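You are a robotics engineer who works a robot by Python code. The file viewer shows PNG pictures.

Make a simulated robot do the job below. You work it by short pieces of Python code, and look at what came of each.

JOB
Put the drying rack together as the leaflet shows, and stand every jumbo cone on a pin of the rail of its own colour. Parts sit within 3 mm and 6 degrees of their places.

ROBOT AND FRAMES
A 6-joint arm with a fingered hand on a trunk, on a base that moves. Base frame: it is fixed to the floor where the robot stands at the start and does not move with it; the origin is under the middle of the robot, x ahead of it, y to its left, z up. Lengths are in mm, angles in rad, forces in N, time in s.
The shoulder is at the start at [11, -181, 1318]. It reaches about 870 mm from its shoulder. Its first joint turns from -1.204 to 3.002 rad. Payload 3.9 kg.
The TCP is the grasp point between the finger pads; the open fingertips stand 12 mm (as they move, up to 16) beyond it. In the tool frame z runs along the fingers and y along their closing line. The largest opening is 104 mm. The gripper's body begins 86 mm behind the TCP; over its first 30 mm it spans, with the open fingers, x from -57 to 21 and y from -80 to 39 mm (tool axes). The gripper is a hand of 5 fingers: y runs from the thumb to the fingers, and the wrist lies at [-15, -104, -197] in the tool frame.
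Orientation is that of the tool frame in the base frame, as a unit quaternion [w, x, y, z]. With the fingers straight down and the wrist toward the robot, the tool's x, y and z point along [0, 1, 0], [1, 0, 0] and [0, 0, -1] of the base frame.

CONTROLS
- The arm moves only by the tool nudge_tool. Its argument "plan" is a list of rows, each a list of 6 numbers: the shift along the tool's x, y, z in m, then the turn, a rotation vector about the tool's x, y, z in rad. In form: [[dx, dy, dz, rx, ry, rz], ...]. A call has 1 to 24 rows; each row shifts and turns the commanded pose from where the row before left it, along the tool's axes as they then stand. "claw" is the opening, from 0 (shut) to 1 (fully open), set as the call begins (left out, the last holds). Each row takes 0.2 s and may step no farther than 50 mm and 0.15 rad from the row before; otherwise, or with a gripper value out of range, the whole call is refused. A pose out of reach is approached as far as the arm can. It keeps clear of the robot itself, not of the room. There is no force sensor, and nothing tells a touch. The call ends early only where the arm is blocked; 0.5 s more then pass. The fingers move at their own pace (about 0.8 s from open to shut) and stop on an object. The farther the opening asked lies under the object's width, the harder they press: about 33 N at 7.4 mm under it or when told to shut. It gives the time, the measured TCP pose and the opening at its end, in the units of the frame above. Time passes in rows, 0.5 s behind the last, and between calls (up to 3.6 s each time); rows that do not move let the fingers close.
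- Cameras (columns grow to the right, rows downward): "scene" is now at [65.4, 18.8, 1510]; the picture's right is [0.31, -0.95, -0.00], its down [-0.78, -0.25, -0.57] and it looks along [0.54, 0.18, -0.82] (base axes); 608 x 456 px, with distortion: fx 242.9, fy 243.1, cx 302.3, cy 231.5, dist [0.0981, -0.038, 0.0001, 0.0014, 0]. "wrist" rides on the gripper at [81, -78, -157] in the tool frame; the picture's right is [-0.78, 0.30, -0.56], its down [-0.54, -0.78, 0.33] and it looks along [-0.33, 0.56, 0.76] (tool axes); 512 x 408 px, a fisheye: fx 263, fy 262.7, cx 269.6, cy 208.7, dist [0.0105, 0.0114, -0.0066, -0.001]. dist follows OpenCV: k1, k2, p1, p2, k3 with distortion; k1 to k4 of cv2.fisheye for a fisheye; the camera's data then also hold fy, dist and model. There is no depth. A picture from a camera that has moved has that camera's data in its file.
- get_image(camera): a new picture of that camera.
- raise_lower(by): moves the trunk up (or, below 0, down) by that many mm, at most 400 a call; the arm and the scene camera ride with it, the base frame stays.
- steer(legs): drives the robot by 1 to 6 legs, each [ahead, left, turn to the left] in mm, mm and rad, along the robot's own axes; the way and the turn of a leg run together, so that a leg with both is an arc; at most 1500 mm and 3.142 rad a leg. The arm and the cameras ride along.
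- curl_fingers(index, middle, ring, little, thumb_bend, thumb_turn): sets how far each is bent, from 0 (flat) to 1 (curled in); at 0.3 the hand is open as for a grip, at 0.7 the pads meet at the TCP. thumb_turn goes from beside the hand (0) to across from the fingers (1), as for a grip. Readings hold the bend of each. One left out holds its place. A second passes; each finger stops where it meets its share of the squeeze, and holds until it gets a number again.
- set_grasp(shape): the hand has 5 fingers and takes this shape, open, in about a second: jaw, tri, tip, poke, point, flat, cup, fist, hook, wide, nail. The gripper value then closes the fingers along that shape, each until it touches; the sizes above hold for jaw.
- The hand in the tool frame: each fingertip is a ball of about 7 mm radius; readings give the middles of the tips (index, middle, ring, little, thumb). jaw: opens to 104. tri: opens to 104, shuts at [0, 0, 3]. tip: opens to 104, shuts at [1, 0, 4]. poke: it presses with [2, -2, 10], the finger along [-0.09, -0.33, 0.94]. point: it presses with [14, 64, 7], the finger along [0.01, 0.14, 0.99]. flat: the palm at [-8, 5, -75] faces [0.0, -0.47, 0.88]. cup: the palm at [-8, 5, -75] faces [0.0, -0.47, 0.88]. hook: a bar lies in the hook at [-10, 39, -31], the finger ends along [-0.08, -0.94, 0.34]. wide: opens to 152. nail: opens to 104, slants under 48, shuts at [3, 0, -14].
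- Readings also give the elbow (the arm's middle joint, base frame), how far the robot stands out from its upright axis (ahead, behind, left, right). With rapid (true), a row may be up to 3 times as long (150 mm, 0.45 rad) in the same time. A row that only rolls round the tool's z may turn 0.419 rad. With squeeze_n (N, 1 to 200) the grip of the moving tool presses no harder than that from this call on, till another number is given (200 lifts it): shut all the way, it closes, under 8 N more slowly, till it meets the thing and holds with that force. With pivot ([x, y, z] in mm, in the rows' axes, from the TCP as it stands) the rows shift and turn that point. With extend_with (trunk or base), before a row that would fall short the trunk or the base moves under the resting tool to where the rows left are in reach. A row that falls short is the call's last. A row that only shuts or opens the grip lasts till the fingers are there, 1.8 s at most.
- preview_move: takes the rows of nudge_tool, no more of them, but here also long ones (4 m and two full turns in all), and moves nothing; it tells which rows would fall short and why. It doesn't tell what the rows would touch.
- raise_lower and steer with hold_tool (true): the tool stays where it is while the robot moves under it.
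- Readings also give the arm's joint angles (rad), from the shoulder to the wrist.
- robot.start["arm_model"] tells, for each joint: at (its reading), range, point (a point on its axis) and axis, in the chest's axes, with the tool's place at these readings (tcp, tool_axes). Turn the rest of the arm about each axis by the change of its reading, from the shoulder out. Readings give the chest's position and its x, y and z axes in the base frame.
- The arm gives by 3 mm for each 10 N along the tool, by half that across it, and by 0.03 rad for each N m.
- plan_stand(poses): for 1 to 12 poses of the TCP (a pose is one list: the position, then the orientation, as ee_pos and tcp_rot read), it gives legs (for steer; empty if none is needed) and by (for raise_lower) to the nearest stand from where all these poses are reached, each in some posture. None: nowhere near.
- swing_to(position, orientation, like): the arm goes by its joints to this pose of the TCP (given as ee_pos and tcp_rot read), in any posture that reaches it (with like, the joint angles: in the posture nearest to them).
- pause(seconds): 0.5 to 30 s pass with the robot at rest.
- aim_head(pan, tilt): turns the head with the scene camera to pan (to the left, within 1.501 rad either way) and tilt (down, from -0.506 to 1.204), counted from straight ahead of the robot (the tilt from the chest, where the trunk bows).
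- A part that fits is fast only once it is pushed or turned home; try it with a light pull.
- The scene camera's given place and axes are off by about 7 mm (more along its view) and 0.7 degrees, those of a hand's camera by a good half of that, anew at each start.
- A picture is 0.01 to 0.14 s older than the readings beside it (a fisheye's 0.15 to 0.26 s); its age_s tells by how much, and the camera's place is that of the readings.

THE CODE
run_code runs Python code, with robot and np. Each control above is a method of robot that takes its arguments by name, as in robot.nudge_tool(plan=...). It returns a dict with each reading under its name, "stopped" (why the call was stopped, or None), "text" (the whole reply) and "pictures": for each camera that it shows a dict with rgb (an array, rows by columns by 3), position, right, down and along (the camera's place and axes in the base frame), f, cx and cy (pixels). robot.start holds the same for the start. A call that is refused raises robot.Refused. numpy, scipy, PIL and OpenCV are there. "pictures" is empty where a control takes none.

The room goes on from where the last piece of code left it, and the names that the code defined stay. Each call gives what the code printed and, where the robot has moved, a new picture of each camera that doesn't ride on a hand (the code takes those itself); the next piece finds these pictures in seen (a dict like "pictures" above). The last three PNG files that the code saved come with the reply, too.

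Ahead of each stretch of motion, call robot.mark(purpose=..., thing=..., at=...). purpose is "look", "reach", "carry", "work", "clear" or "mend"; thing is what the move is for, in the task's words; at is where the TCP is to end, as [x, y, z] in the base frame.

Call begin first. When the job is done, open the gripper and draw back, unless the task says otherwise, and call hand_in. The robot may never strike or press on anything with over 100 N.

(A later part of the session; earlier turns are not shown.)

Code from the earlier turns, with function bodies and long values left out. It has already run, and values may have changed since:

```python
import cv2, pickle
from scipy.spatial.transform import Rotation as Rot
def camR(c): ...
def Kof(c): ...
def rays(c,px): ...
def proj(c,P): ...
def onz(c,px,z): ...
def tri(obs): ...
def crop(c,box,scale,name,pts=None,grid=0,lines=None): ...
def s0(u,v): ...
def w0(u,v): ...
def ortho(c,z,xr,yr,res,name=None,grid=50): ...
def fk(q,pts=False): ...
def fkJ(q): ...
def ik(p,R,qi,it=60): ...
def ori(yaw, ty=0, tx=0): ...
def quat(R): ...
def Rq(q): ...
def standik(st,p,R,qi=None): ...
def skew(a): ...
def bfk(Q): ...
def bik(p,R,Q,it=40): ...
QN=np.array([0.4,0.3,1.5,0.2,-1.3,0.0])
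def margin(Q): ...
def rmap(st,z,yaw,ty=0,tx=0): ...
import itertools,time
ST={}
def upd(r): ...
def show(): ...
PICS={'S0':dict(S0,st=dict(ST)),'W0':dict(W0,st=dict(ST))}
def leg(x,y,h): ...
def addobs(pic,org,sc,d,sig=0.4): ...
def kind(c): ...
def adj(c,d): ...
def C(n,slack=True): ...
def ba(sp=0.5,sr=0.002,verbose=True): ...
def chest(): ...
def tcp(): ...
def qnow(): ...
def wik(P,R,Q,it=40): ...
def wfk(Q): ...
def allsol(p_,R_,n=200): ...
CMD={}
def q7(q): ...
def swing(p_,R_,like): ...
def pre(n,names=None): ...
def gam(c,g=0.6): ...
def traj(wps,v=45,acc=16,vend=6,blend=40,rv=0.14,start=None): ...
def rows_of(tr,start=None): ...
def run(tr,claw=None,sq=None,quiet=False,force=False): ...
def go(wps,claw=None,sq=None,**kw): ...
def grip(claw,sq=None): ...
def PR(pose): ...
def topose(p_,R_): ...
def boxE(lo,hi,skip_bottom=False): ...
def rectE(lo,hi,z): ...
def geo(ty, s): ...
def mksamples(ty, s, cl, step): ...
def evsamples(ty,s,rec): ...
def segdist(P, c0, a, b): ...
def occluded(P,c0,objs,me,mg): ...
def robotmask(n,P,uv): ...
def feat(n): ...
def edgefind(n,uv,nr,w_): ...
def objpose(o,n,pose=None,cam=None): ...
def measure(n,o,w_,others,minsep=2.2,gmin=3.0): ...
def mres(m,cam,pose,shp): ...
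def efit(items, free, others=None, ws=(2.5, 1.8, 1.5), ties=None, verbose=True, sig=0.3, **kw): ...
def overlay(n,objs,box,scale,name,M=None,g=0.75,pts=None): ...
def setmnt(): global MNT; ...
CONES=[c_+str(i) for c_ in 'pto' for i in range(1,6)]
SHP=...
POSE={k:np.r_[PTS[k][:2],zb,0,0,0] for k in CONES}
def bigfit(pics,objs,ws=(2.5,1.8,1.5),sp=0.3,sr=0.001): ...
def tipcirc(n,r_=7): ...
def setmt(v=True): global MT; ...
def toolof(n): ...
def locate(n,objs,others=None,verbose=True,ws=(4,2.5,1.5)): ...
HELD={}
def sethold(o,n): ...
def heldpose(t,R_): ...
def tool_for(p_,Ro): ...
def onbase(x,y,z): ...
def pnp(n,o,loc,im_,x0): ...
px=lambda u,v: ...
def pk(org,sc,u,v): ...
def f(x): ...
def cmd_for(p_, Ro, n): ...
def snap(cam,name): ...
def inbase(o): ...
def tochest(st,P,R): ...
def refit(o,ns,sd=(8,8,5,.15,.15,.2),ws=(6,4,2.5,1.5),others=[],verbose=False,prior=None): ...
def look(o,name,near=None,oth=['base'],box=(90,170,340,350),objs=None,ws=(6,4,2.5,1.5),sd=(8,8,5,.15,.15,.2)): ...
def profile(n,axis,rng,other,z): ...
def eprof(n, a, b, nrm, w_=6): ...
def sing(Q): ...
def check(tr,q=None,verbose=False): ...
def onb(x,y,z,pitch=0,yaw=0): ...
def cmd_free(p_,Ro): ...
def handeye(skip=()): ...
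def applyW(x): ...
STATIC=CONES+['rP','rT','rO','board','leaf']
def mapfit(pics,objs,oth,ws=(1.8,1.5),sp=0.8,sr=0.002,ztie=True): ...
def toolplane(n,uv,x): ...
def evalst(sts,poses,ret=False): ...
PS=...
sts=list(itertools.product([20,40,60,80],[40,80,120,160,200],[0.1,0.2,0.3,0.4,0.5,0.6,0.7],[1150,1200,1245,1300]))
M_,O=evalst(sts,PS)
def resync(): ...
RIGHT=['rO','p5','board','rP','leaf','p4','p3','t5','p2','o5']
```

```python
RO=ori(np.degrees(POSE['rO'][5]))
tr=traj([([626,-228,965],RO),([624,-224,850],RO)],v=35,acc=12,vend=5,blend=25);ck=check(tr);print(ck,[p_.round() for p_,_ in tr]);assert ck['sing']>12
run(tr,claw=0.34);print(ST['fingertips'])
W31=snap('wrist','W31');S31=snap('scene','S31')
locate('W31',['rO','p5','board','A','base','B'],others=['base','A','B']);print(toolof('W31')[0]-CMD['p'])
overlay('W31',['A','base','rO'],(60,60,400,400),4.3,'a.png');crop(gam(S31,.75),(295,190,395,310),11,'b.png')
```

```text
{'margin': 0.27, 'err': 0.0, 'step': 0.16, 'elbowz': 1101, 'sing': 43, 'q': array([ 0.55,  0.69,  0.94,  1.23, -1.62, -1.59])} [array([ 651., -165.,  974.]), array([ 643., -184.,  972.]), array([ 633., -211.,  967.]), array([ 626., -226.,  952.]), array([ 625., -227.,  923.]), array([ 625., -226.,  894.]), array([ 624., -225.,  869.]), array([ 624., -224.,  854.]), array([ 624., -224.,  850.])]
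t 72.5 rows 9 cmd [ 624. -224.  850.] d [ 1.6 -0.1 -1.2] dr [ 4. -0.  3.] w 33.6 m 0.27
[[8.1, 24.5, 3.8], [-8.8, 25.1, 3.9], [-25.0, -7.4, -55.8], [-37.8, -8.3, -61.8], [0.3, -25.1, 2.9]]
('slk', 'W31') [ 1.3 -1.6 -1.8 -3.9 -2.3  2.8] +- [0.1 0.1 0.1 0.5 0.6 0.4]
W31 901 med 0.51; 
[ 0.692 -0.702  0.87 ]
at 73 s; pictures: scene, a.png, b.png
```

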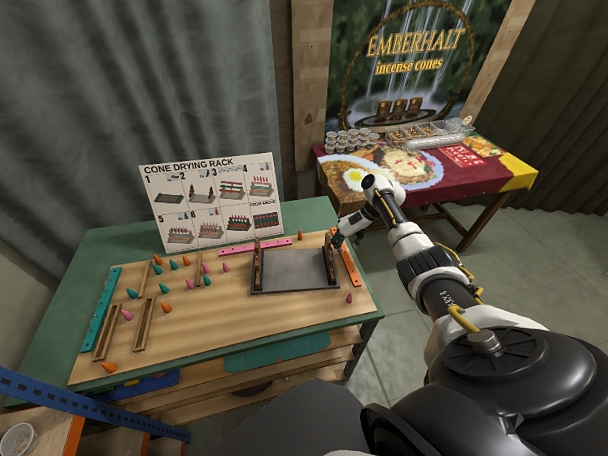

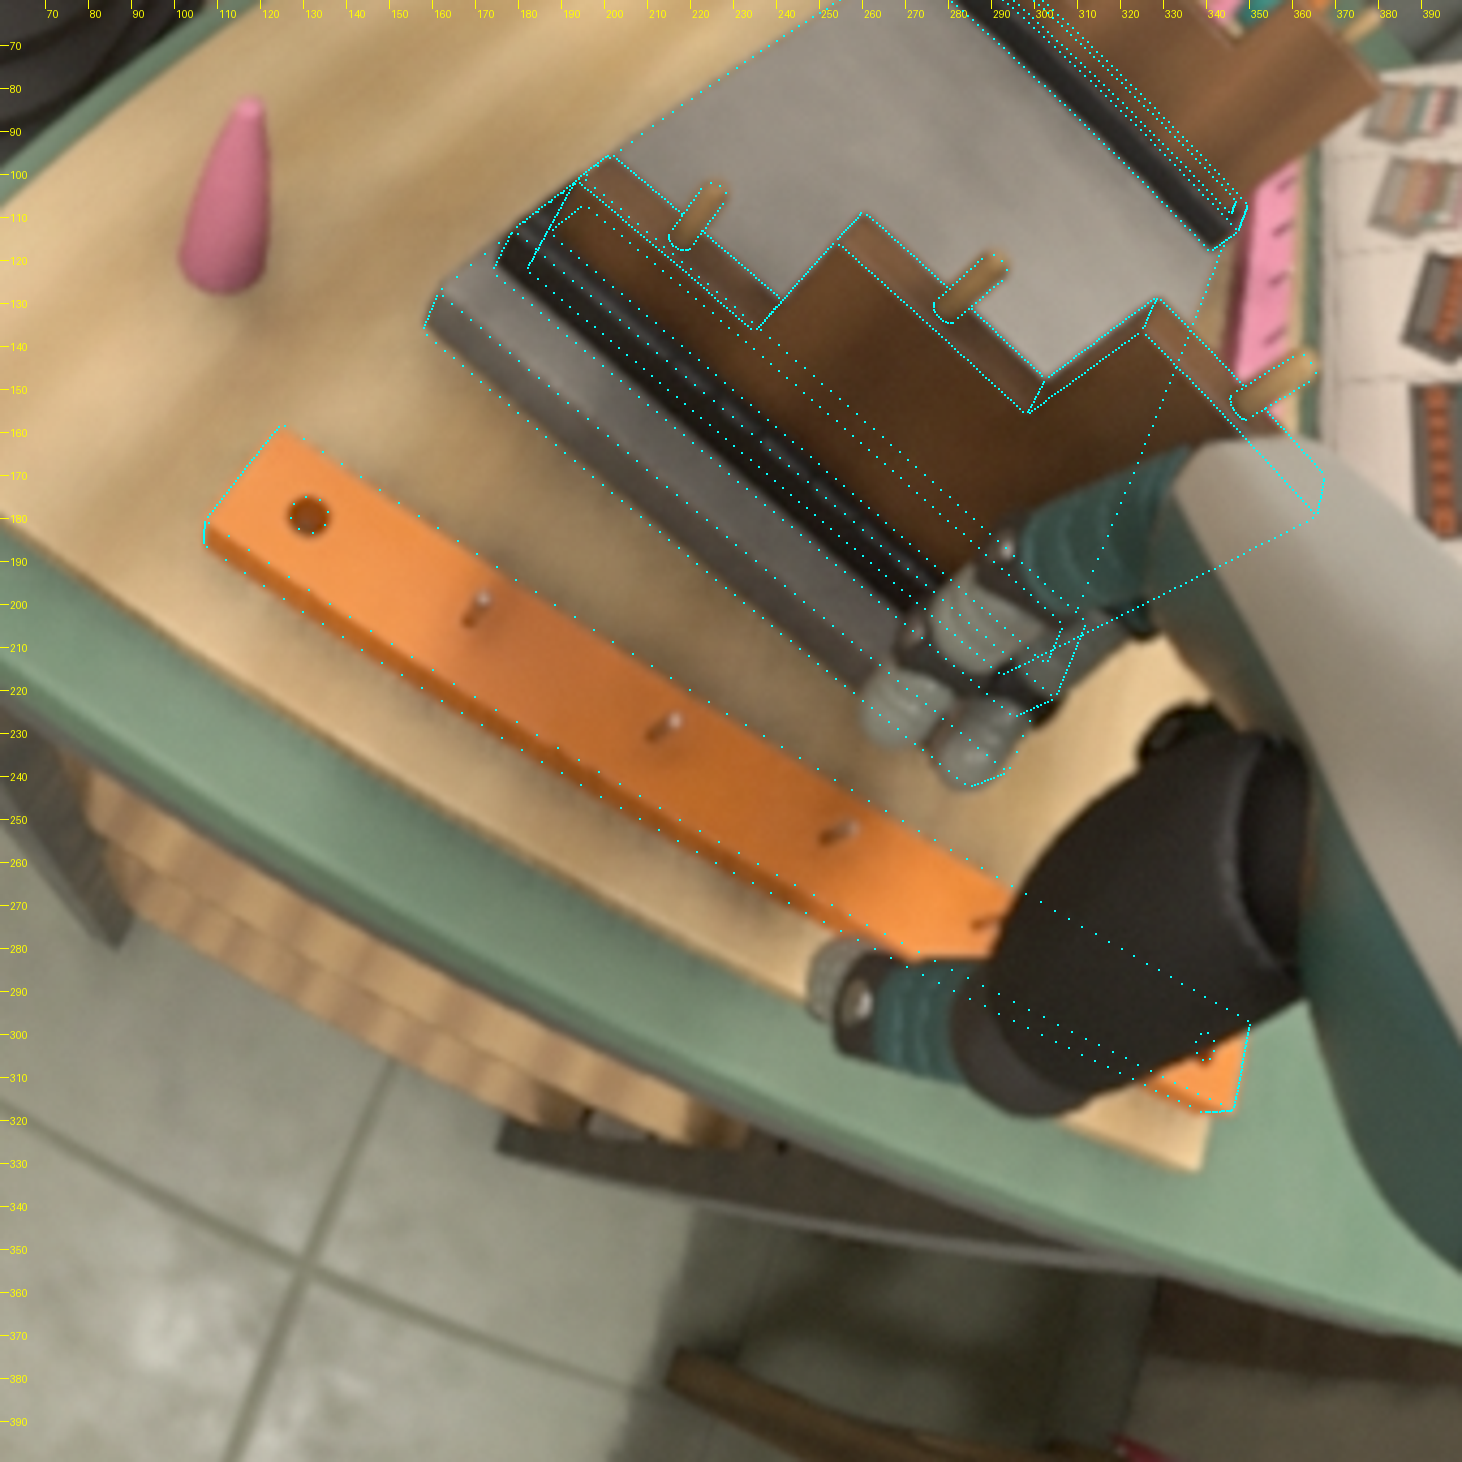

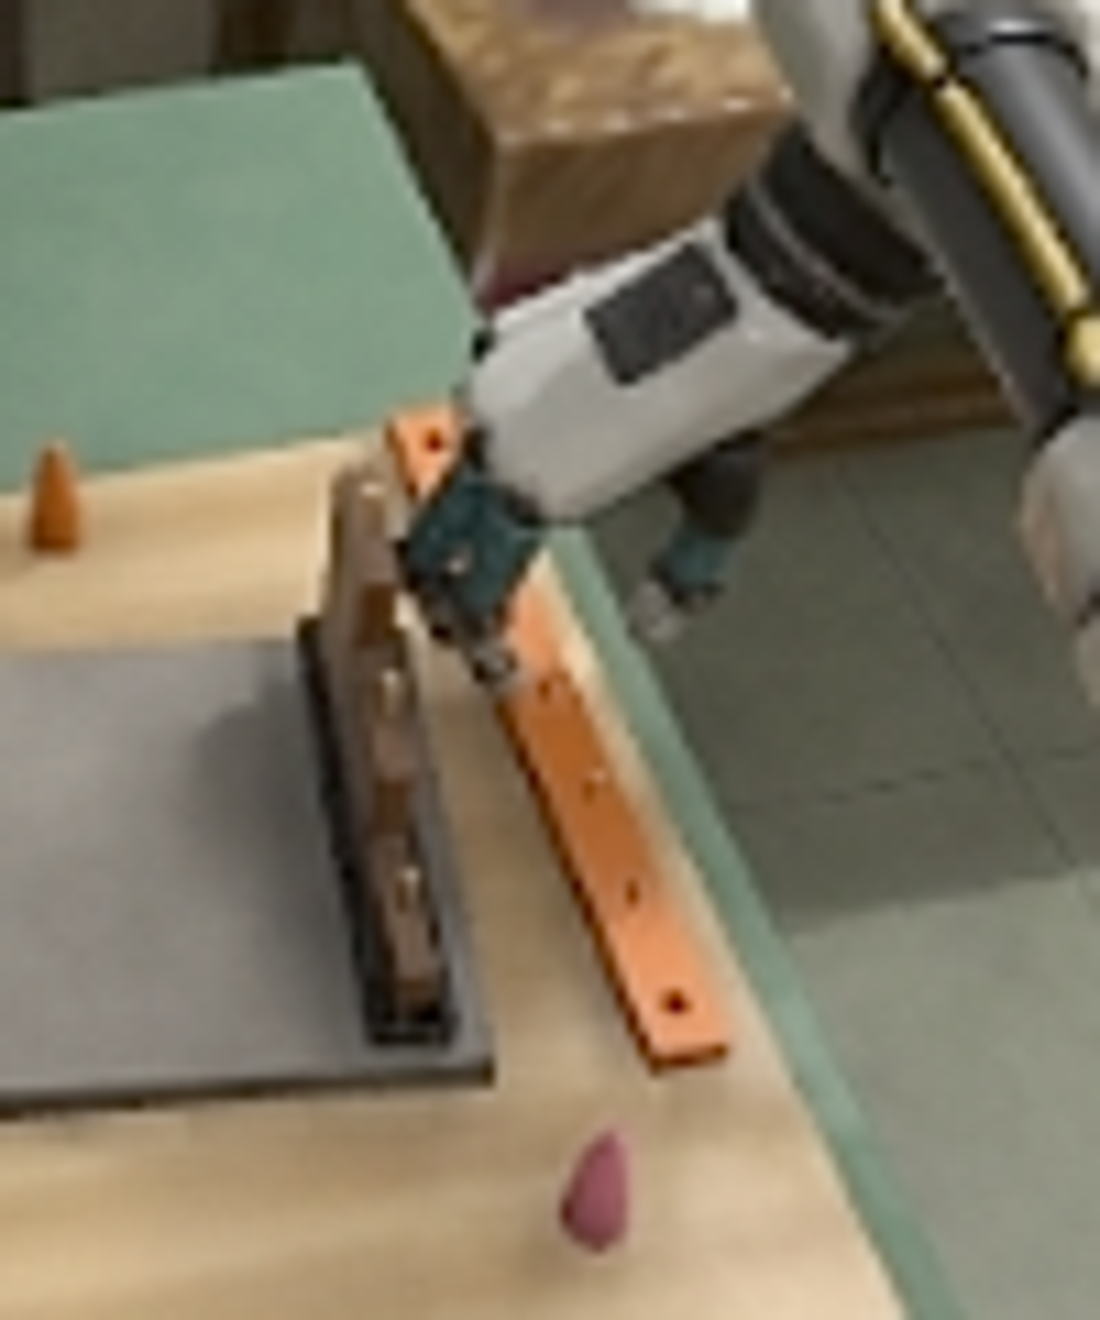

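```python
locate('S31',['rO','p5','board','rP','leaf','rT']+CONES,others=['base','A','B'],ws=(2.5,1.5))
c=C('S31');d=rays(c,[pk((295,190),11,397,548)])[0]
for x_ in(633,650,662):
    P=c['position']+d*(x_-c['position'][0])/d[0];t,R_=PR(POSE['A']);print('knuckle if at x',x_,P.round(1),'gap to side',(-((P-t)@R_)[1]-6).round(1))
oth={n:STATIC+['A','B','base'] for n in('W29','W30','W31','S31')}
items=[(n,o) for n in oth for o in ['A','B','base','rO','p5','board','rP','leaf','p4','o5']]
free={('slk',n):(np.zeros(6),[1]*3+[.003]*3) for n in oth}
for o in('A','B'):free[('pose',o)]=(POSE[o].copy(),[1,1,1,.01,.003,.005])
free[('pose','base')]=(POSE['base'].copy(),[1,1,1,1e-5,1e-5,.005]);free[('pose','rO')]=(POSE['rO'].copy(),[.5,.5,.5,1e-5,1e-5,.003]);free[('pose','p5')]=(POSE['p5'].copy(),[1,1,1,1e-5,1e-5,1e-5])
for ty in('side','base','rail','cone'):free[('shp',ty)]=(SHP[ty].copy(),.5)
M,sd=efit(items,free,oth,ws=(1.8,1.3))
print(inbase('A'),inbase('B'),toolof('W31')[0]-CMD['p'])
crop(gam(C('W31'),.8),(115,165,275,270),10,'a.png',grid=10)
overlay('W31',['A','base','rO','p5'],(60,60,400,400),4.3,'b.png',M)
```

```text
('slk', 'S31') [-0.8  0.2  0.1 -0.4  0.4 -0.1] +- [0.7 0.7 0.4 0.8 0.8 0.4]
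S31 727 med 0.14; 
knuckle if at x 633 [ 633.  -163.5  895. ] gap to side 5.1
knuckle if at x 650 [ 650.  -170.8  874.1] gap to side 10.0
knuckle if at x 662 [ 662.  -176.   859.4] gap to side 13.5
('slk', 'W29') [-0.6 -0.5 -0.   2.8  0.1  0.9] +- [0.2 0.2 0.1 0.6 0.6 0.4]
('slk', 'W30') [0.8 2.  0.1 0.4 0.7 1.7] +- [0.3 0.3 0.2 0.6 0.7 0.4]
('slk', 'W31') [ 1.2 -0.9 -1.8  0.7  0.1  1.6] +- [0.2 0.2 0.2 0.7 0.6 0.5]
('slk', 'S31') [-0.9  0.3  0.2 -0.2  0.2 -0.6] +- [0.8 0.7 0.4 0.9 0.9 0.6]
('pose', 'A') [ 583.9 -144.2  822.     8.9    1.9 -139.9] +- [0.2 0.2 0.4 2.9 1.9 1.8]
('pose', 'B') [ 618.6   82.6  821.8   -6.6    0.7 -146.9] +- [0.1 0.3 0.4 3.8 2.  2.5]
('pose', 'base') [ 601.2  -31.4  808.5   -0.     0.  -150.4] +- [0.1 0.2 0.3 0.  0.  0.7]
('pose', 'rO') [ 624.4 -216.   808.7   -0.    -0.  1551.6] +- [0.2 0.1 0.3 0.  0.  0.9]
('pose', 'p5') [ 458.1 -170.3  807.4   -0.    -0.    -0. ] +- [0.2 0.2 0.4 0.  0.  0. ]
('shp', 'side') [45.7 11.8 30.  30.1  2.4 15.8 46.1] +- [0.1 0.1 0.4 0.1 0.  0.1 0.1]
('shp', 'base') [158.6 279.4  14.3 229.1 150.2  23.8  12.4 139.6  11.9] +- [0.2 0.3 0.3 0.2 0.2 0.2 0.2 0.5 0.3]
('shp', 'rail') [259.4  24.2  10.1 229.6   3.6] +- [0.2 0.1 0.2 0.3 0.1]
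('shp', 'cone') [ 9.4  8.2  5.9  2.4 43.9] +- [0.1 0.1 0.1 0.2 0.3]
S31 655 med 0.13; W29 676 med 0.12; W30 1277 med 0.16; W31 1069 med 0.18; 
[  -0.26 -114.11   13.54    0.49    0.18    0.6 ] [  0.05 115.28  13.3   -0.38  -0.02   0.2 ] [ 0.919 -0.279  0.986]
at 73 s; pictures: a.png, b.png
```

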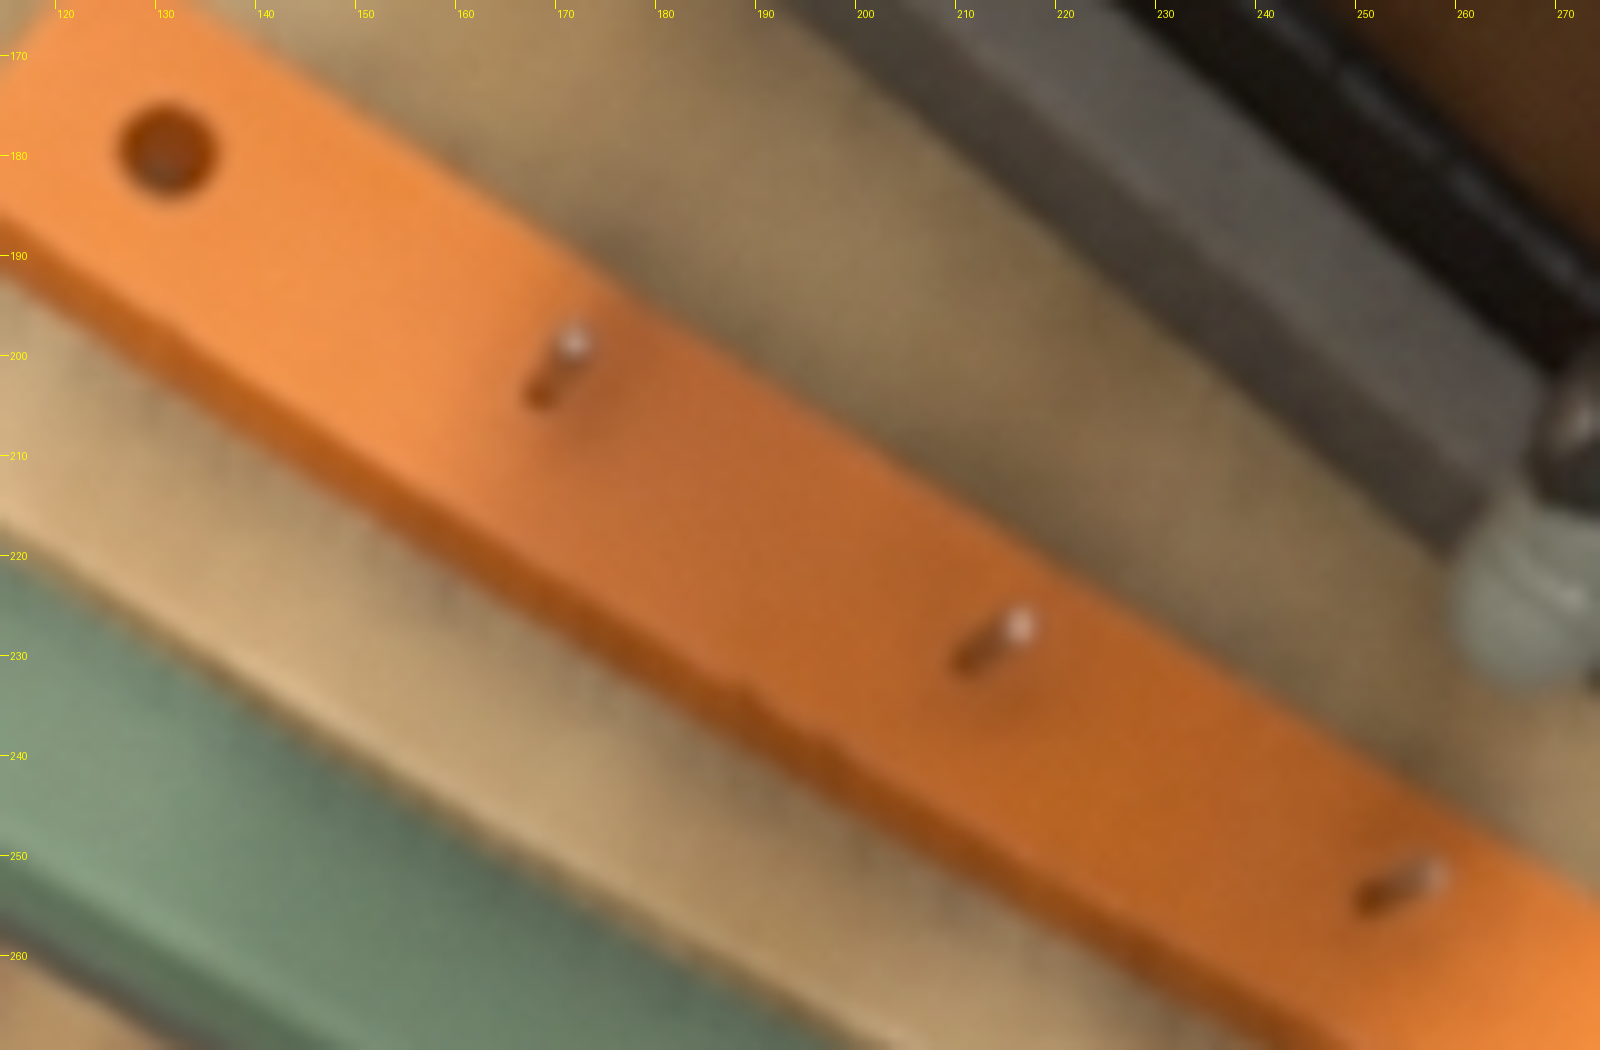

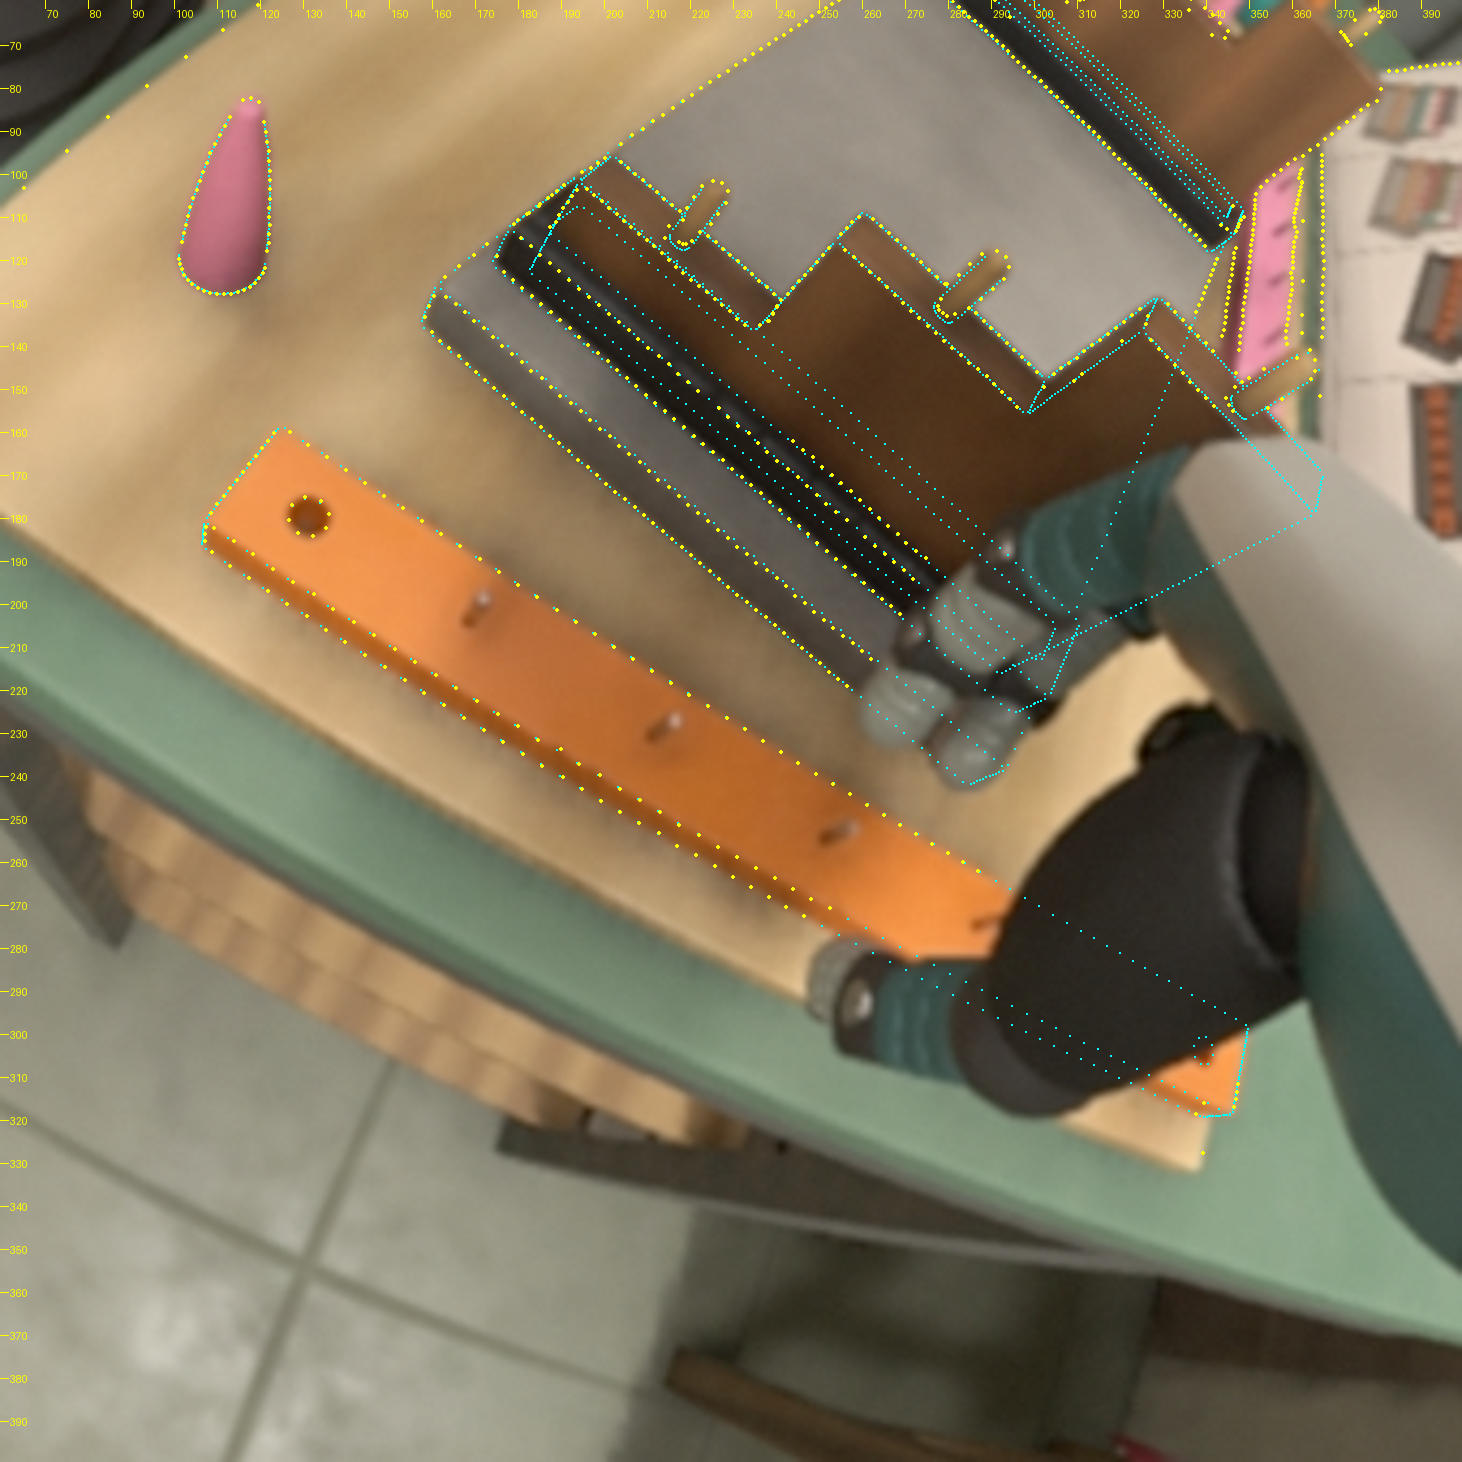

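```python
t,R_=PR(POSE['rO']);c=C('W31');zt=POSE['rO'][2]+10.1
for a,b in(((540,393),(575,341)),((963,663),(1020,626)),((1368,904),(1433,878))):
    P=onz(c,[pk((115,165),10,*a)],zt+1.0)[0];L=(P-t)@R_;hs=np.arange(4,16,.1);e=np.linalg.norm(proj(c,np.array([t+R_@[0,L[1],10.1+h] for h in hs]))-pk((115,165),10,*b),axis=1);print(L.round(1),hs[e.argmin()],e.min().round(2))
go([([624,-221.3,835],RO),([624,-221,819.5],RO)],v=12,acc=8,vend=3,blend=5)
print(ST['fingertips'])
r=run([(CMD['p']+[0,1.5,0],RO),(CMD['p']+[0,3,0],RO),(CMD['p']+[0,4,0],RO),(CMD['p']+[0,4,0],RO),(CMD['p']+[0,4,0],RO)],claw=0,sq=12);print(r['fingertips'])
W32=snap('wrist','W32');S32=snap('scene','S32')
RACK=['A','B','base']
locate('W32',['p5','board']+RACK,others=RACK+['rO']);print(toolof('W32')[0]-CMD['p'])
rO0=POSE['rO'].copy();M,a,b=refit('rO',['W32'],sd=(5,5,1,.02,.03,.05),ws=(8,5,2.5,1.5));print(a,b,POSE['rO']-rO0);sethold('rO','W32');print(HELD)
overlay('W32',['A','base','rO'],(80,100,400,380),4.6,'a.png',M)
```

```text
[-0.1 80.1 11.1] 11.499999999999973 0.06
[-0.4 40.3 11.1] 11.499999999999973 0.56
[-0.3  0.1 11.1] 11.099999999999975 0.2
t 73.8 rows 4 cmd [ 624.  -221.   819.5] d [ 2.7 -1.5  4.3] dr [16. -8.  5.] w 34.0 m 0.4
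[[8.1, 24.5, 3.8], [-8.8, 25.1, 3.9], [-25.0, -7.4, -55.8], [-37.8, -8.3, -61.8], [0.2, -25.6, 3.6]]
t 75.3 rows 5 cmd [ 624.  -217.   819.5] d [-0.4 -1.7  1.6] dr [ 2. -0.  5.] w 16.0 m 0.43
[[8.0, 12.3, 5.2], [-9.2, 14.8, 3.6], [-25.8, -7.3, -58.6], [-36.3, -8.6, -64.5], [-1.1, -19.9, 2.6]]
('slk', 'W32') [ 0.2 -1.4  0.4 -3.8 -3.   0.8] +- [0.1 0.1 0.1 0.4 0.5 0.4]
W32 795 med 0.22; 
[ 1.031 -0.872  1.964]
122 0.1 [-0.119 -3.638 -0.226 -0.003 -0.001  0.02 ]
{'o': 'rO', 'p': array([ 0.755, -1.804, 13.019]), 'R': array([[ 0.015,  1.   ,  0.001],
       [ 1.   , -0.015,  0.002],
       [ 0.002,  0.001, -1.   ]])}
at 75 s; pictures: scene, a.png
```

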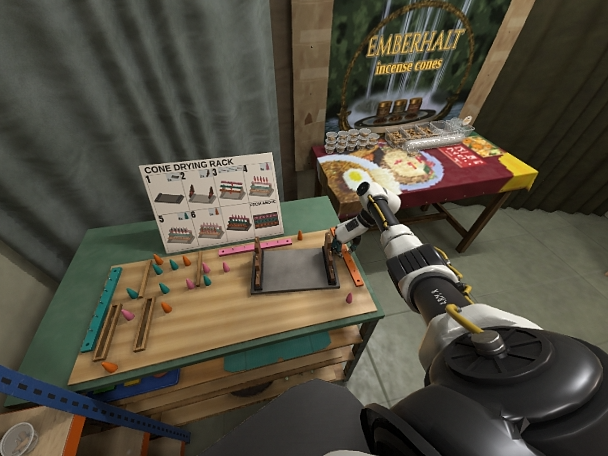

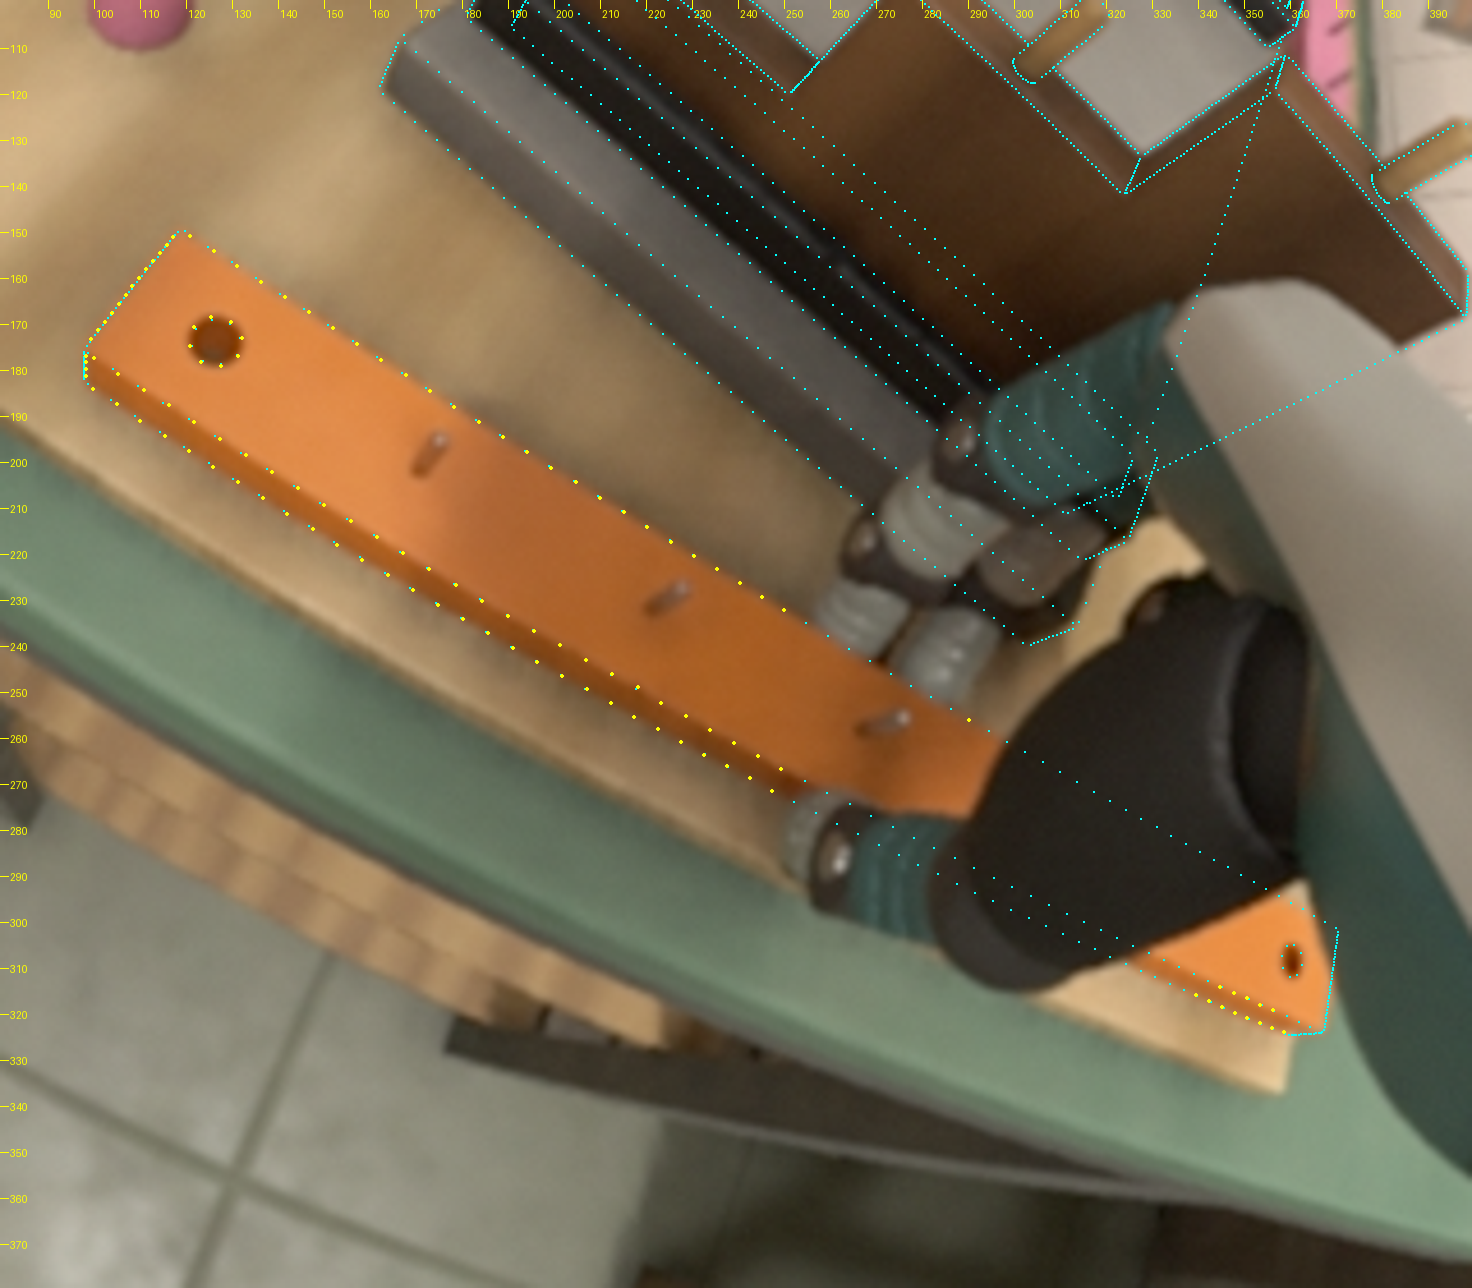

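```python
HANDPOLY=np.array([(292,172),(335,158),(368,156),(475,245),(512,240),(512,408),(405,408),(398,358),(371,328),(363,294),(330,309),(303,319),(284,312),(277,287),(294,256),(318,234),(320,220),(325,210),(300,200)],np.float32)
applyW(np.r_[0,0,1.5,0,0,0]);setmt();sethold('rO','W32');print(HELD['p'])
robot.mark(purpose='carry',thing='orange rail',at=[556,-25,865])
go([(CMD['p']+[0,-1,12],None),(CMD['p']+[0,-8,40],None),([622,-226,955],None)],v=35,acc=7,vend=10,blend=8);print(ST['fingertips'])
look('rO','W33',near=['p5','board','leaf','rP','o5']+RACK,oth=RACK,box=(80,100,400,380),ws=(8,5,2.5,1.5),sd=(4,4,3,.1,.15,.1));print(HELD)
```

```text
MT [  83.82  -79.31 -157.73] [1.07 0.9  0.97] [1.8 1.7 1.8] 32
[ 0.861 -1.812 11.478]
t 77.5 rows 8 cmd [ 622. -226.  955.] d [-0.4  0.2 -0.7] dr [ 4. -0.  3.] w 16.0 m 0.27
[[8.7, 13.5, 5.0], [-9.2, 14.8, 3.6], [-24.4, -4.2, -65.1], [-37.0, -5.8, -71.3], [-1.1, -19.9, 2.6]]
W33 fit 126 0.13 in base [  50.98 -192.17  135.4    -0.21   -2.46   98.7 ] moved in hand [ 0.7 -0.6  2.4 -0.2 -2.4  0.1]
{'o': 'rO', 'p': array([ 0.285, -2.487,  9.036]), 'R': array([[ 0.017,  0.999,  0.041],
       [ 1.   , -0.017,  0.011],
       [ 0.012,  0.041, -0.999]])}
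at 77 s; pictures: scene, a.png
```

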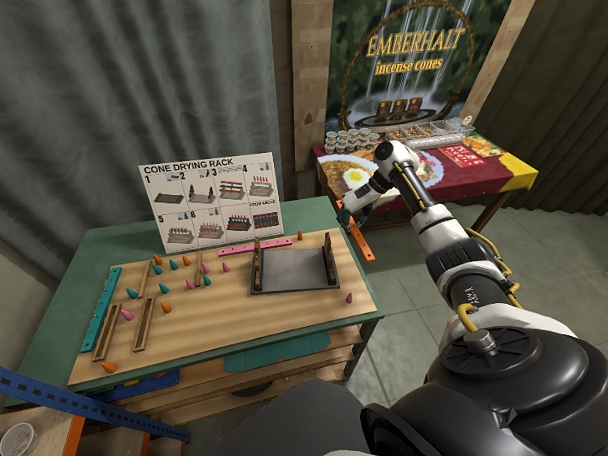

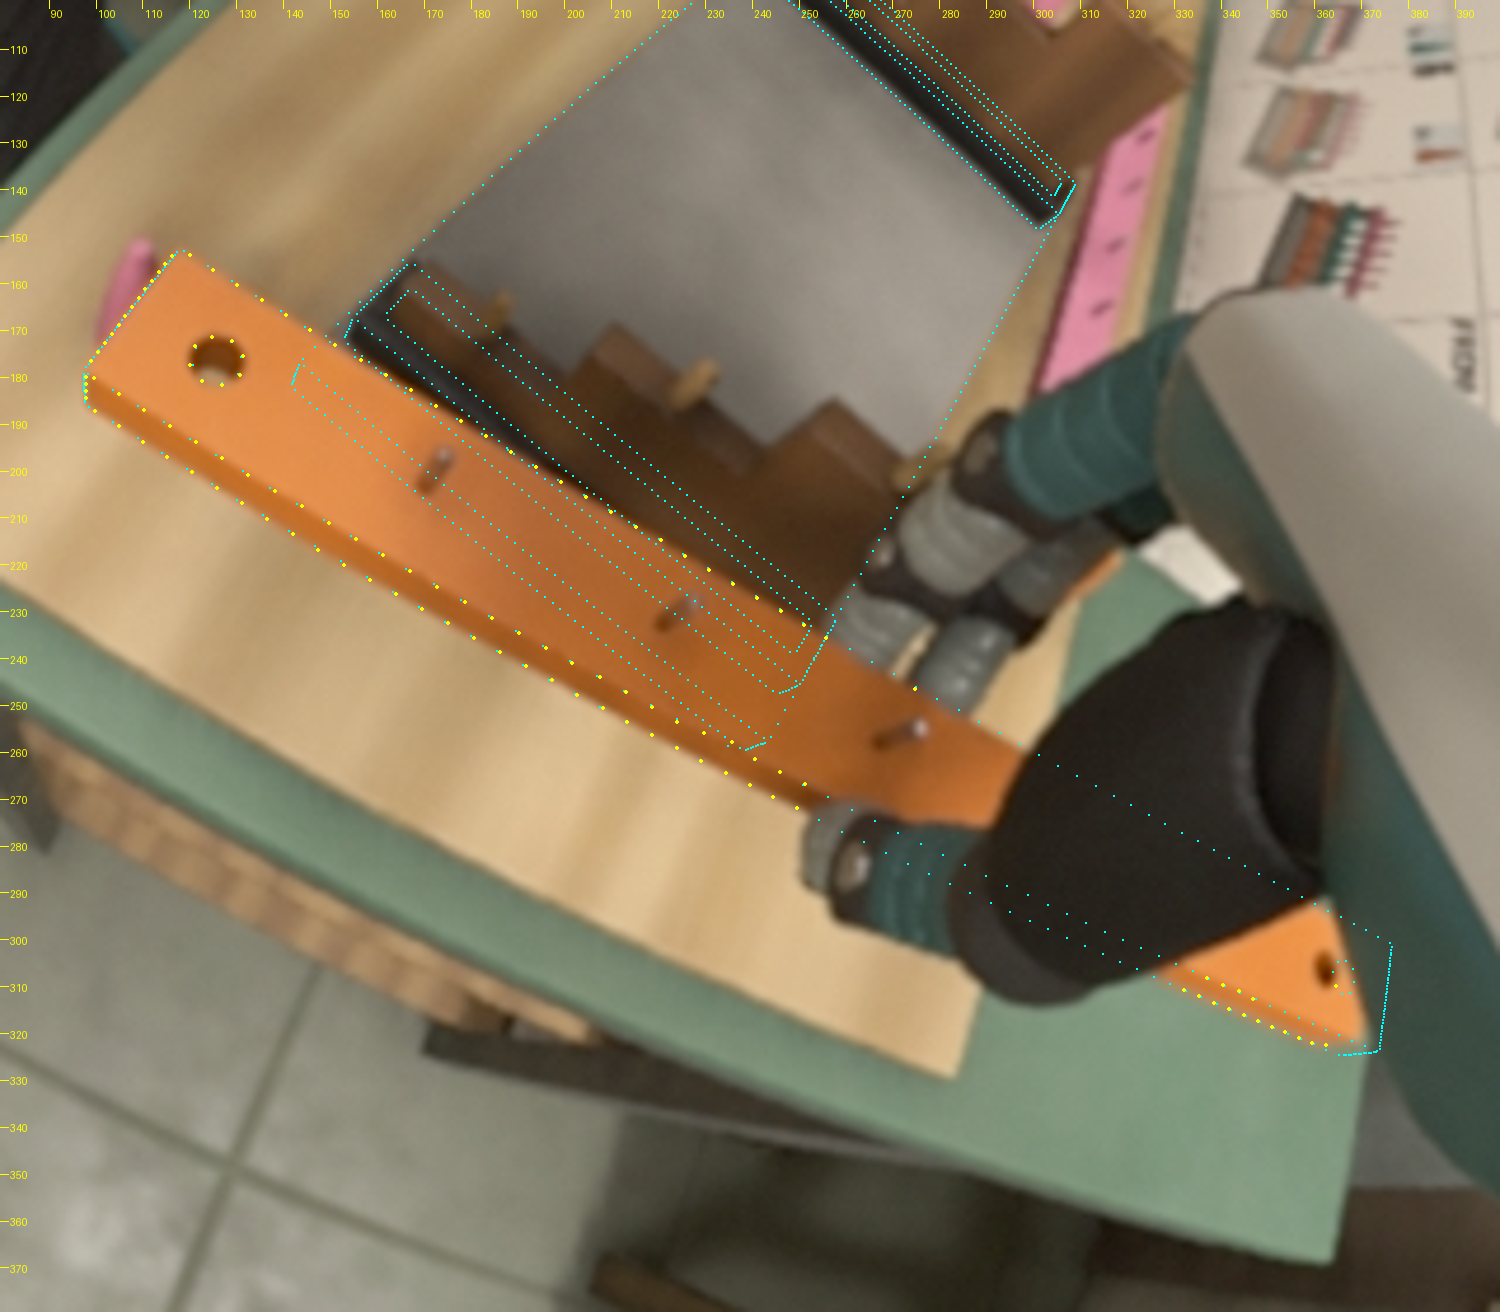

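```python
def blob(n,uv,rad=5.0,search=6):
    F=PICS[n]['rgb'].astype(float).mean(2);G=cv2.GaussianBlur(F,(0,0),1.3)-cv2.GaussianBlur(F,(0,0),3.0)
    u0,v0=int(round(uv[0])),int(round(uv[1]));ys,xs=np.mgrid[v0-search:v0+search+1,u0-search:u0+search+1]
    ok=np.array([cv2.pointPolygonTest(HANDPOLY,(float(a),float(b)),True)<-2 for a,b in zip(xs.ravel(),ys.ravel())]).reshape(xs.shape)
    g=np.where(ok,G[ys,xs],0);i=np.unravel_index(g.argmin(),g.shape)
    if g[i]>-2.5:return None
    u,v=xs[i],ys[i];ys,xs=np.mgrid[v-6:v+7,u-6:u+7];d=np.hypot((xs-u)/3.4,(ys-v)/4.8);f=F[ys,xs]
    bg=np.percentile(f[(d>0.85)&(d<1.25)],60);wt=np.clip(bg-f-0.25*(bg-f[d<.5].min()),0,None)*(d<1.0)
    return np.array([(wt*xs).sum(),(wt*ys).sum()])/wt.sum()
_measure=measure
PTM={}
def measure(n,o,w_,others,**kw):
    m=_measure(n,o,w_,others,**kw)
    if m and (n,o) in PTM:
        k=[i for i,r_ in enumerate(m['rec']) if r_[0]=='C'];nI=m['I'].max()+1
        for Pl,uv,rep in PTM[(n,o)]:
            keep=~(np.isin(m['I'],k)&(np.linalg.norm(m['Pl']-Pl,axis=1)<6))
            for key in('Pl','D','nr','tgt','g','I'):m[key]=m[key][keep]
            for j in range(rep):
                for nr in((1.,0),(0,1.)):
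                    m['Pl']=np.r_[m['Pl'],[Pl]];m['D']=np.r_[m['D'],0*m['D'][:1]];m['nr']=np.r_[m['nr'],[nr]];m['tgt']=np.r_[m['tgt'],[uv]];m['g']=np.r_[m['g'],30];m['I']=np.r_[m['I'],nI];nI+=1
    return m
def farhole(n,o):
    t,R_=PR(POSE[o]);c=C(n);tt,Rt=toolof(n)
    for sg in(-1,1):
        Pl=np.array([0,sg*114.8,10.1])
        if ((t+R_@Pl-tt)@Rt)[0]<0:
            uv=blob(n,proj(c,t+R_@Pl)[0]);print('far hole',uv,proj(c,t+R_@Pl)[0].round(1))
            if uv is not None:PTM[(n,o)]=[(Pl,uv,4)]
def railfit(o,n,oth=[],sd=(3,3,1.5,.1,.1,.1)):
    farhole(n,o);pr=POSE[o].copy()
    if (n,o) in PTM:
        efit([(n,o)],{('pose',o):(pr,list(sd))},oth,ws=(8,5),verbose=False,sig=1.0)
    M,a,b=refit(o,[n],ws=(5,2.5,1.5),others=oth,sd=sd,prior=pr);return M,a,b
HELD.update(p=np.array([0.861,-1.812,11.478]),R=np.array([[0.015,1,0.001],[1,-0.015,0.002],[0.002,0.001,-1]]));HELD['R']=Rot.from_matrix(HELD['R']).as_matrix()
POSE['rO']=heldpose(*toolof('W33'));M,a,b=railfit('rO','W33');sethold('rO','W33');print(a,b,HELD)
overlay('W33',['rO'],(80,140,400,340),4.6,'b.png',M)
def pegs(k):
    return [PR(POSE[s_])[0]+PR(POSE[s_])[1]@[(k-1)*46.1,0,30+30.05*k+15.8] for s_ in 'AB']
def railgoal(k,dz,tilt=0):
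    a,b=pegs(k);d=b-a;print('peg span',np.linalg.norm(d).round(1),a.round(1),b.round(1))
    return (a+b)/2+[0,0,dz],Rot.from_euler('xz',[tilt*np.pi/180,np.arctan2(-d[0],d[1])]).as_matrix()
pT,RT=cmd_for(*railgoal(0,9),'W33');print(pT)
tr=traj([([580,-90,962],ori(25)),([pT[0]-4,pT[1],945],RT),(pT,RT)],v=36,acc=9,vend=3,blend=30,rv=0.13);ck=check(tr);print(ck,len(tr));assert ck['sing']>12
run(tr);print(ST['fingertips'])
def lookrail(o,name,k,box=(60,100,420,380),near=None,extra=[]):
    snap('wrist',name);POSE[o]=heldpose(*toolof(name));locate(name,(near or ['p5','board','leaf','rP','o5','p4','p3','t5','p2'])+RACK+extra,others=RACK+[o]+extra,verbose=False)
    POSE[o]=heldpose(*toolof(name));h0=HELD['p'].copy();M,a,b=railfit(o,name);sethold(o,name);t,R_=PR(POSE[o]);Rb=PR(POSE['base'])[1]
    print(name,'fit',a,b,'in hand',HELD['p'].round(1),'tilt',np.degrees(Rot.from_matrix(Rb.T@R_).as_rotvec()).round(2),'tool-cmd',(toolof(name)[0]-CMD['p']).round(1))
    for sg,pg,nm in zip((-1,1),pegs(k),('right','left')):print('  ',nm,'hole bottom - peg top',((t+R_@[0,sg*114.8,0]-pg)@Rb).round(1))
    overlay(name,[o,'A','B'],box,1500/(box[2]-box[0]),'a.png',M)
lookrail('rO','W34',0)
```

```text
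far hole [362.241 306.665] [360.4 308.3]
131 0.1 {'o': 'rO', 'p': array([ 0.166, -1.597, 11.325]), 'R': array([[ 0.027,  1.   ,  0.014],
       [ 1.   , -0.028,  0.011],
       [ 0.012,  0.013, -1.   ]])}
peg span 230.4 [ 538.3 -138.2  869.5] [573.   89.6 869.1]
[555.892 -24.274 890.178]
{'margin': 0.3, 'err': 0.0, 'step': 0.2, 'elbowz': 977, 'sing': 56, 'q': array([ 0.07, -0.09,  1.92, -0.37, -1.38,  0.44])} 19
t 81.5 rows 19 cmd [555.9 -24.3 890.2] d [-2.6 -5.3 53.8] dr [ 0.  2. 39.] w 15.8 m 0.3
[[8.7, 13.5, 5.0], [-9.2, 14.8, 3.6], [-24.4, -4.2, -65.1], [-37.0, -5.8, -71.3], [-0.4, -18.7, 2.4]]
far hole [362.305 307.872] [362.2 306.6]
W34 fit 129 0.08 in hand [ 0.3 -1.4 11.6] tilt [-0.6   1.85  1.65] tool-cmd [-2.4 -2.6 54.4]
   right hole bottom - peg top [ 0.3 -2.  64.7]
   left hole bottom - peg top [-6.5 -2.9 62.7]
at 82 s; pictures: scene, b.png, a.png
```

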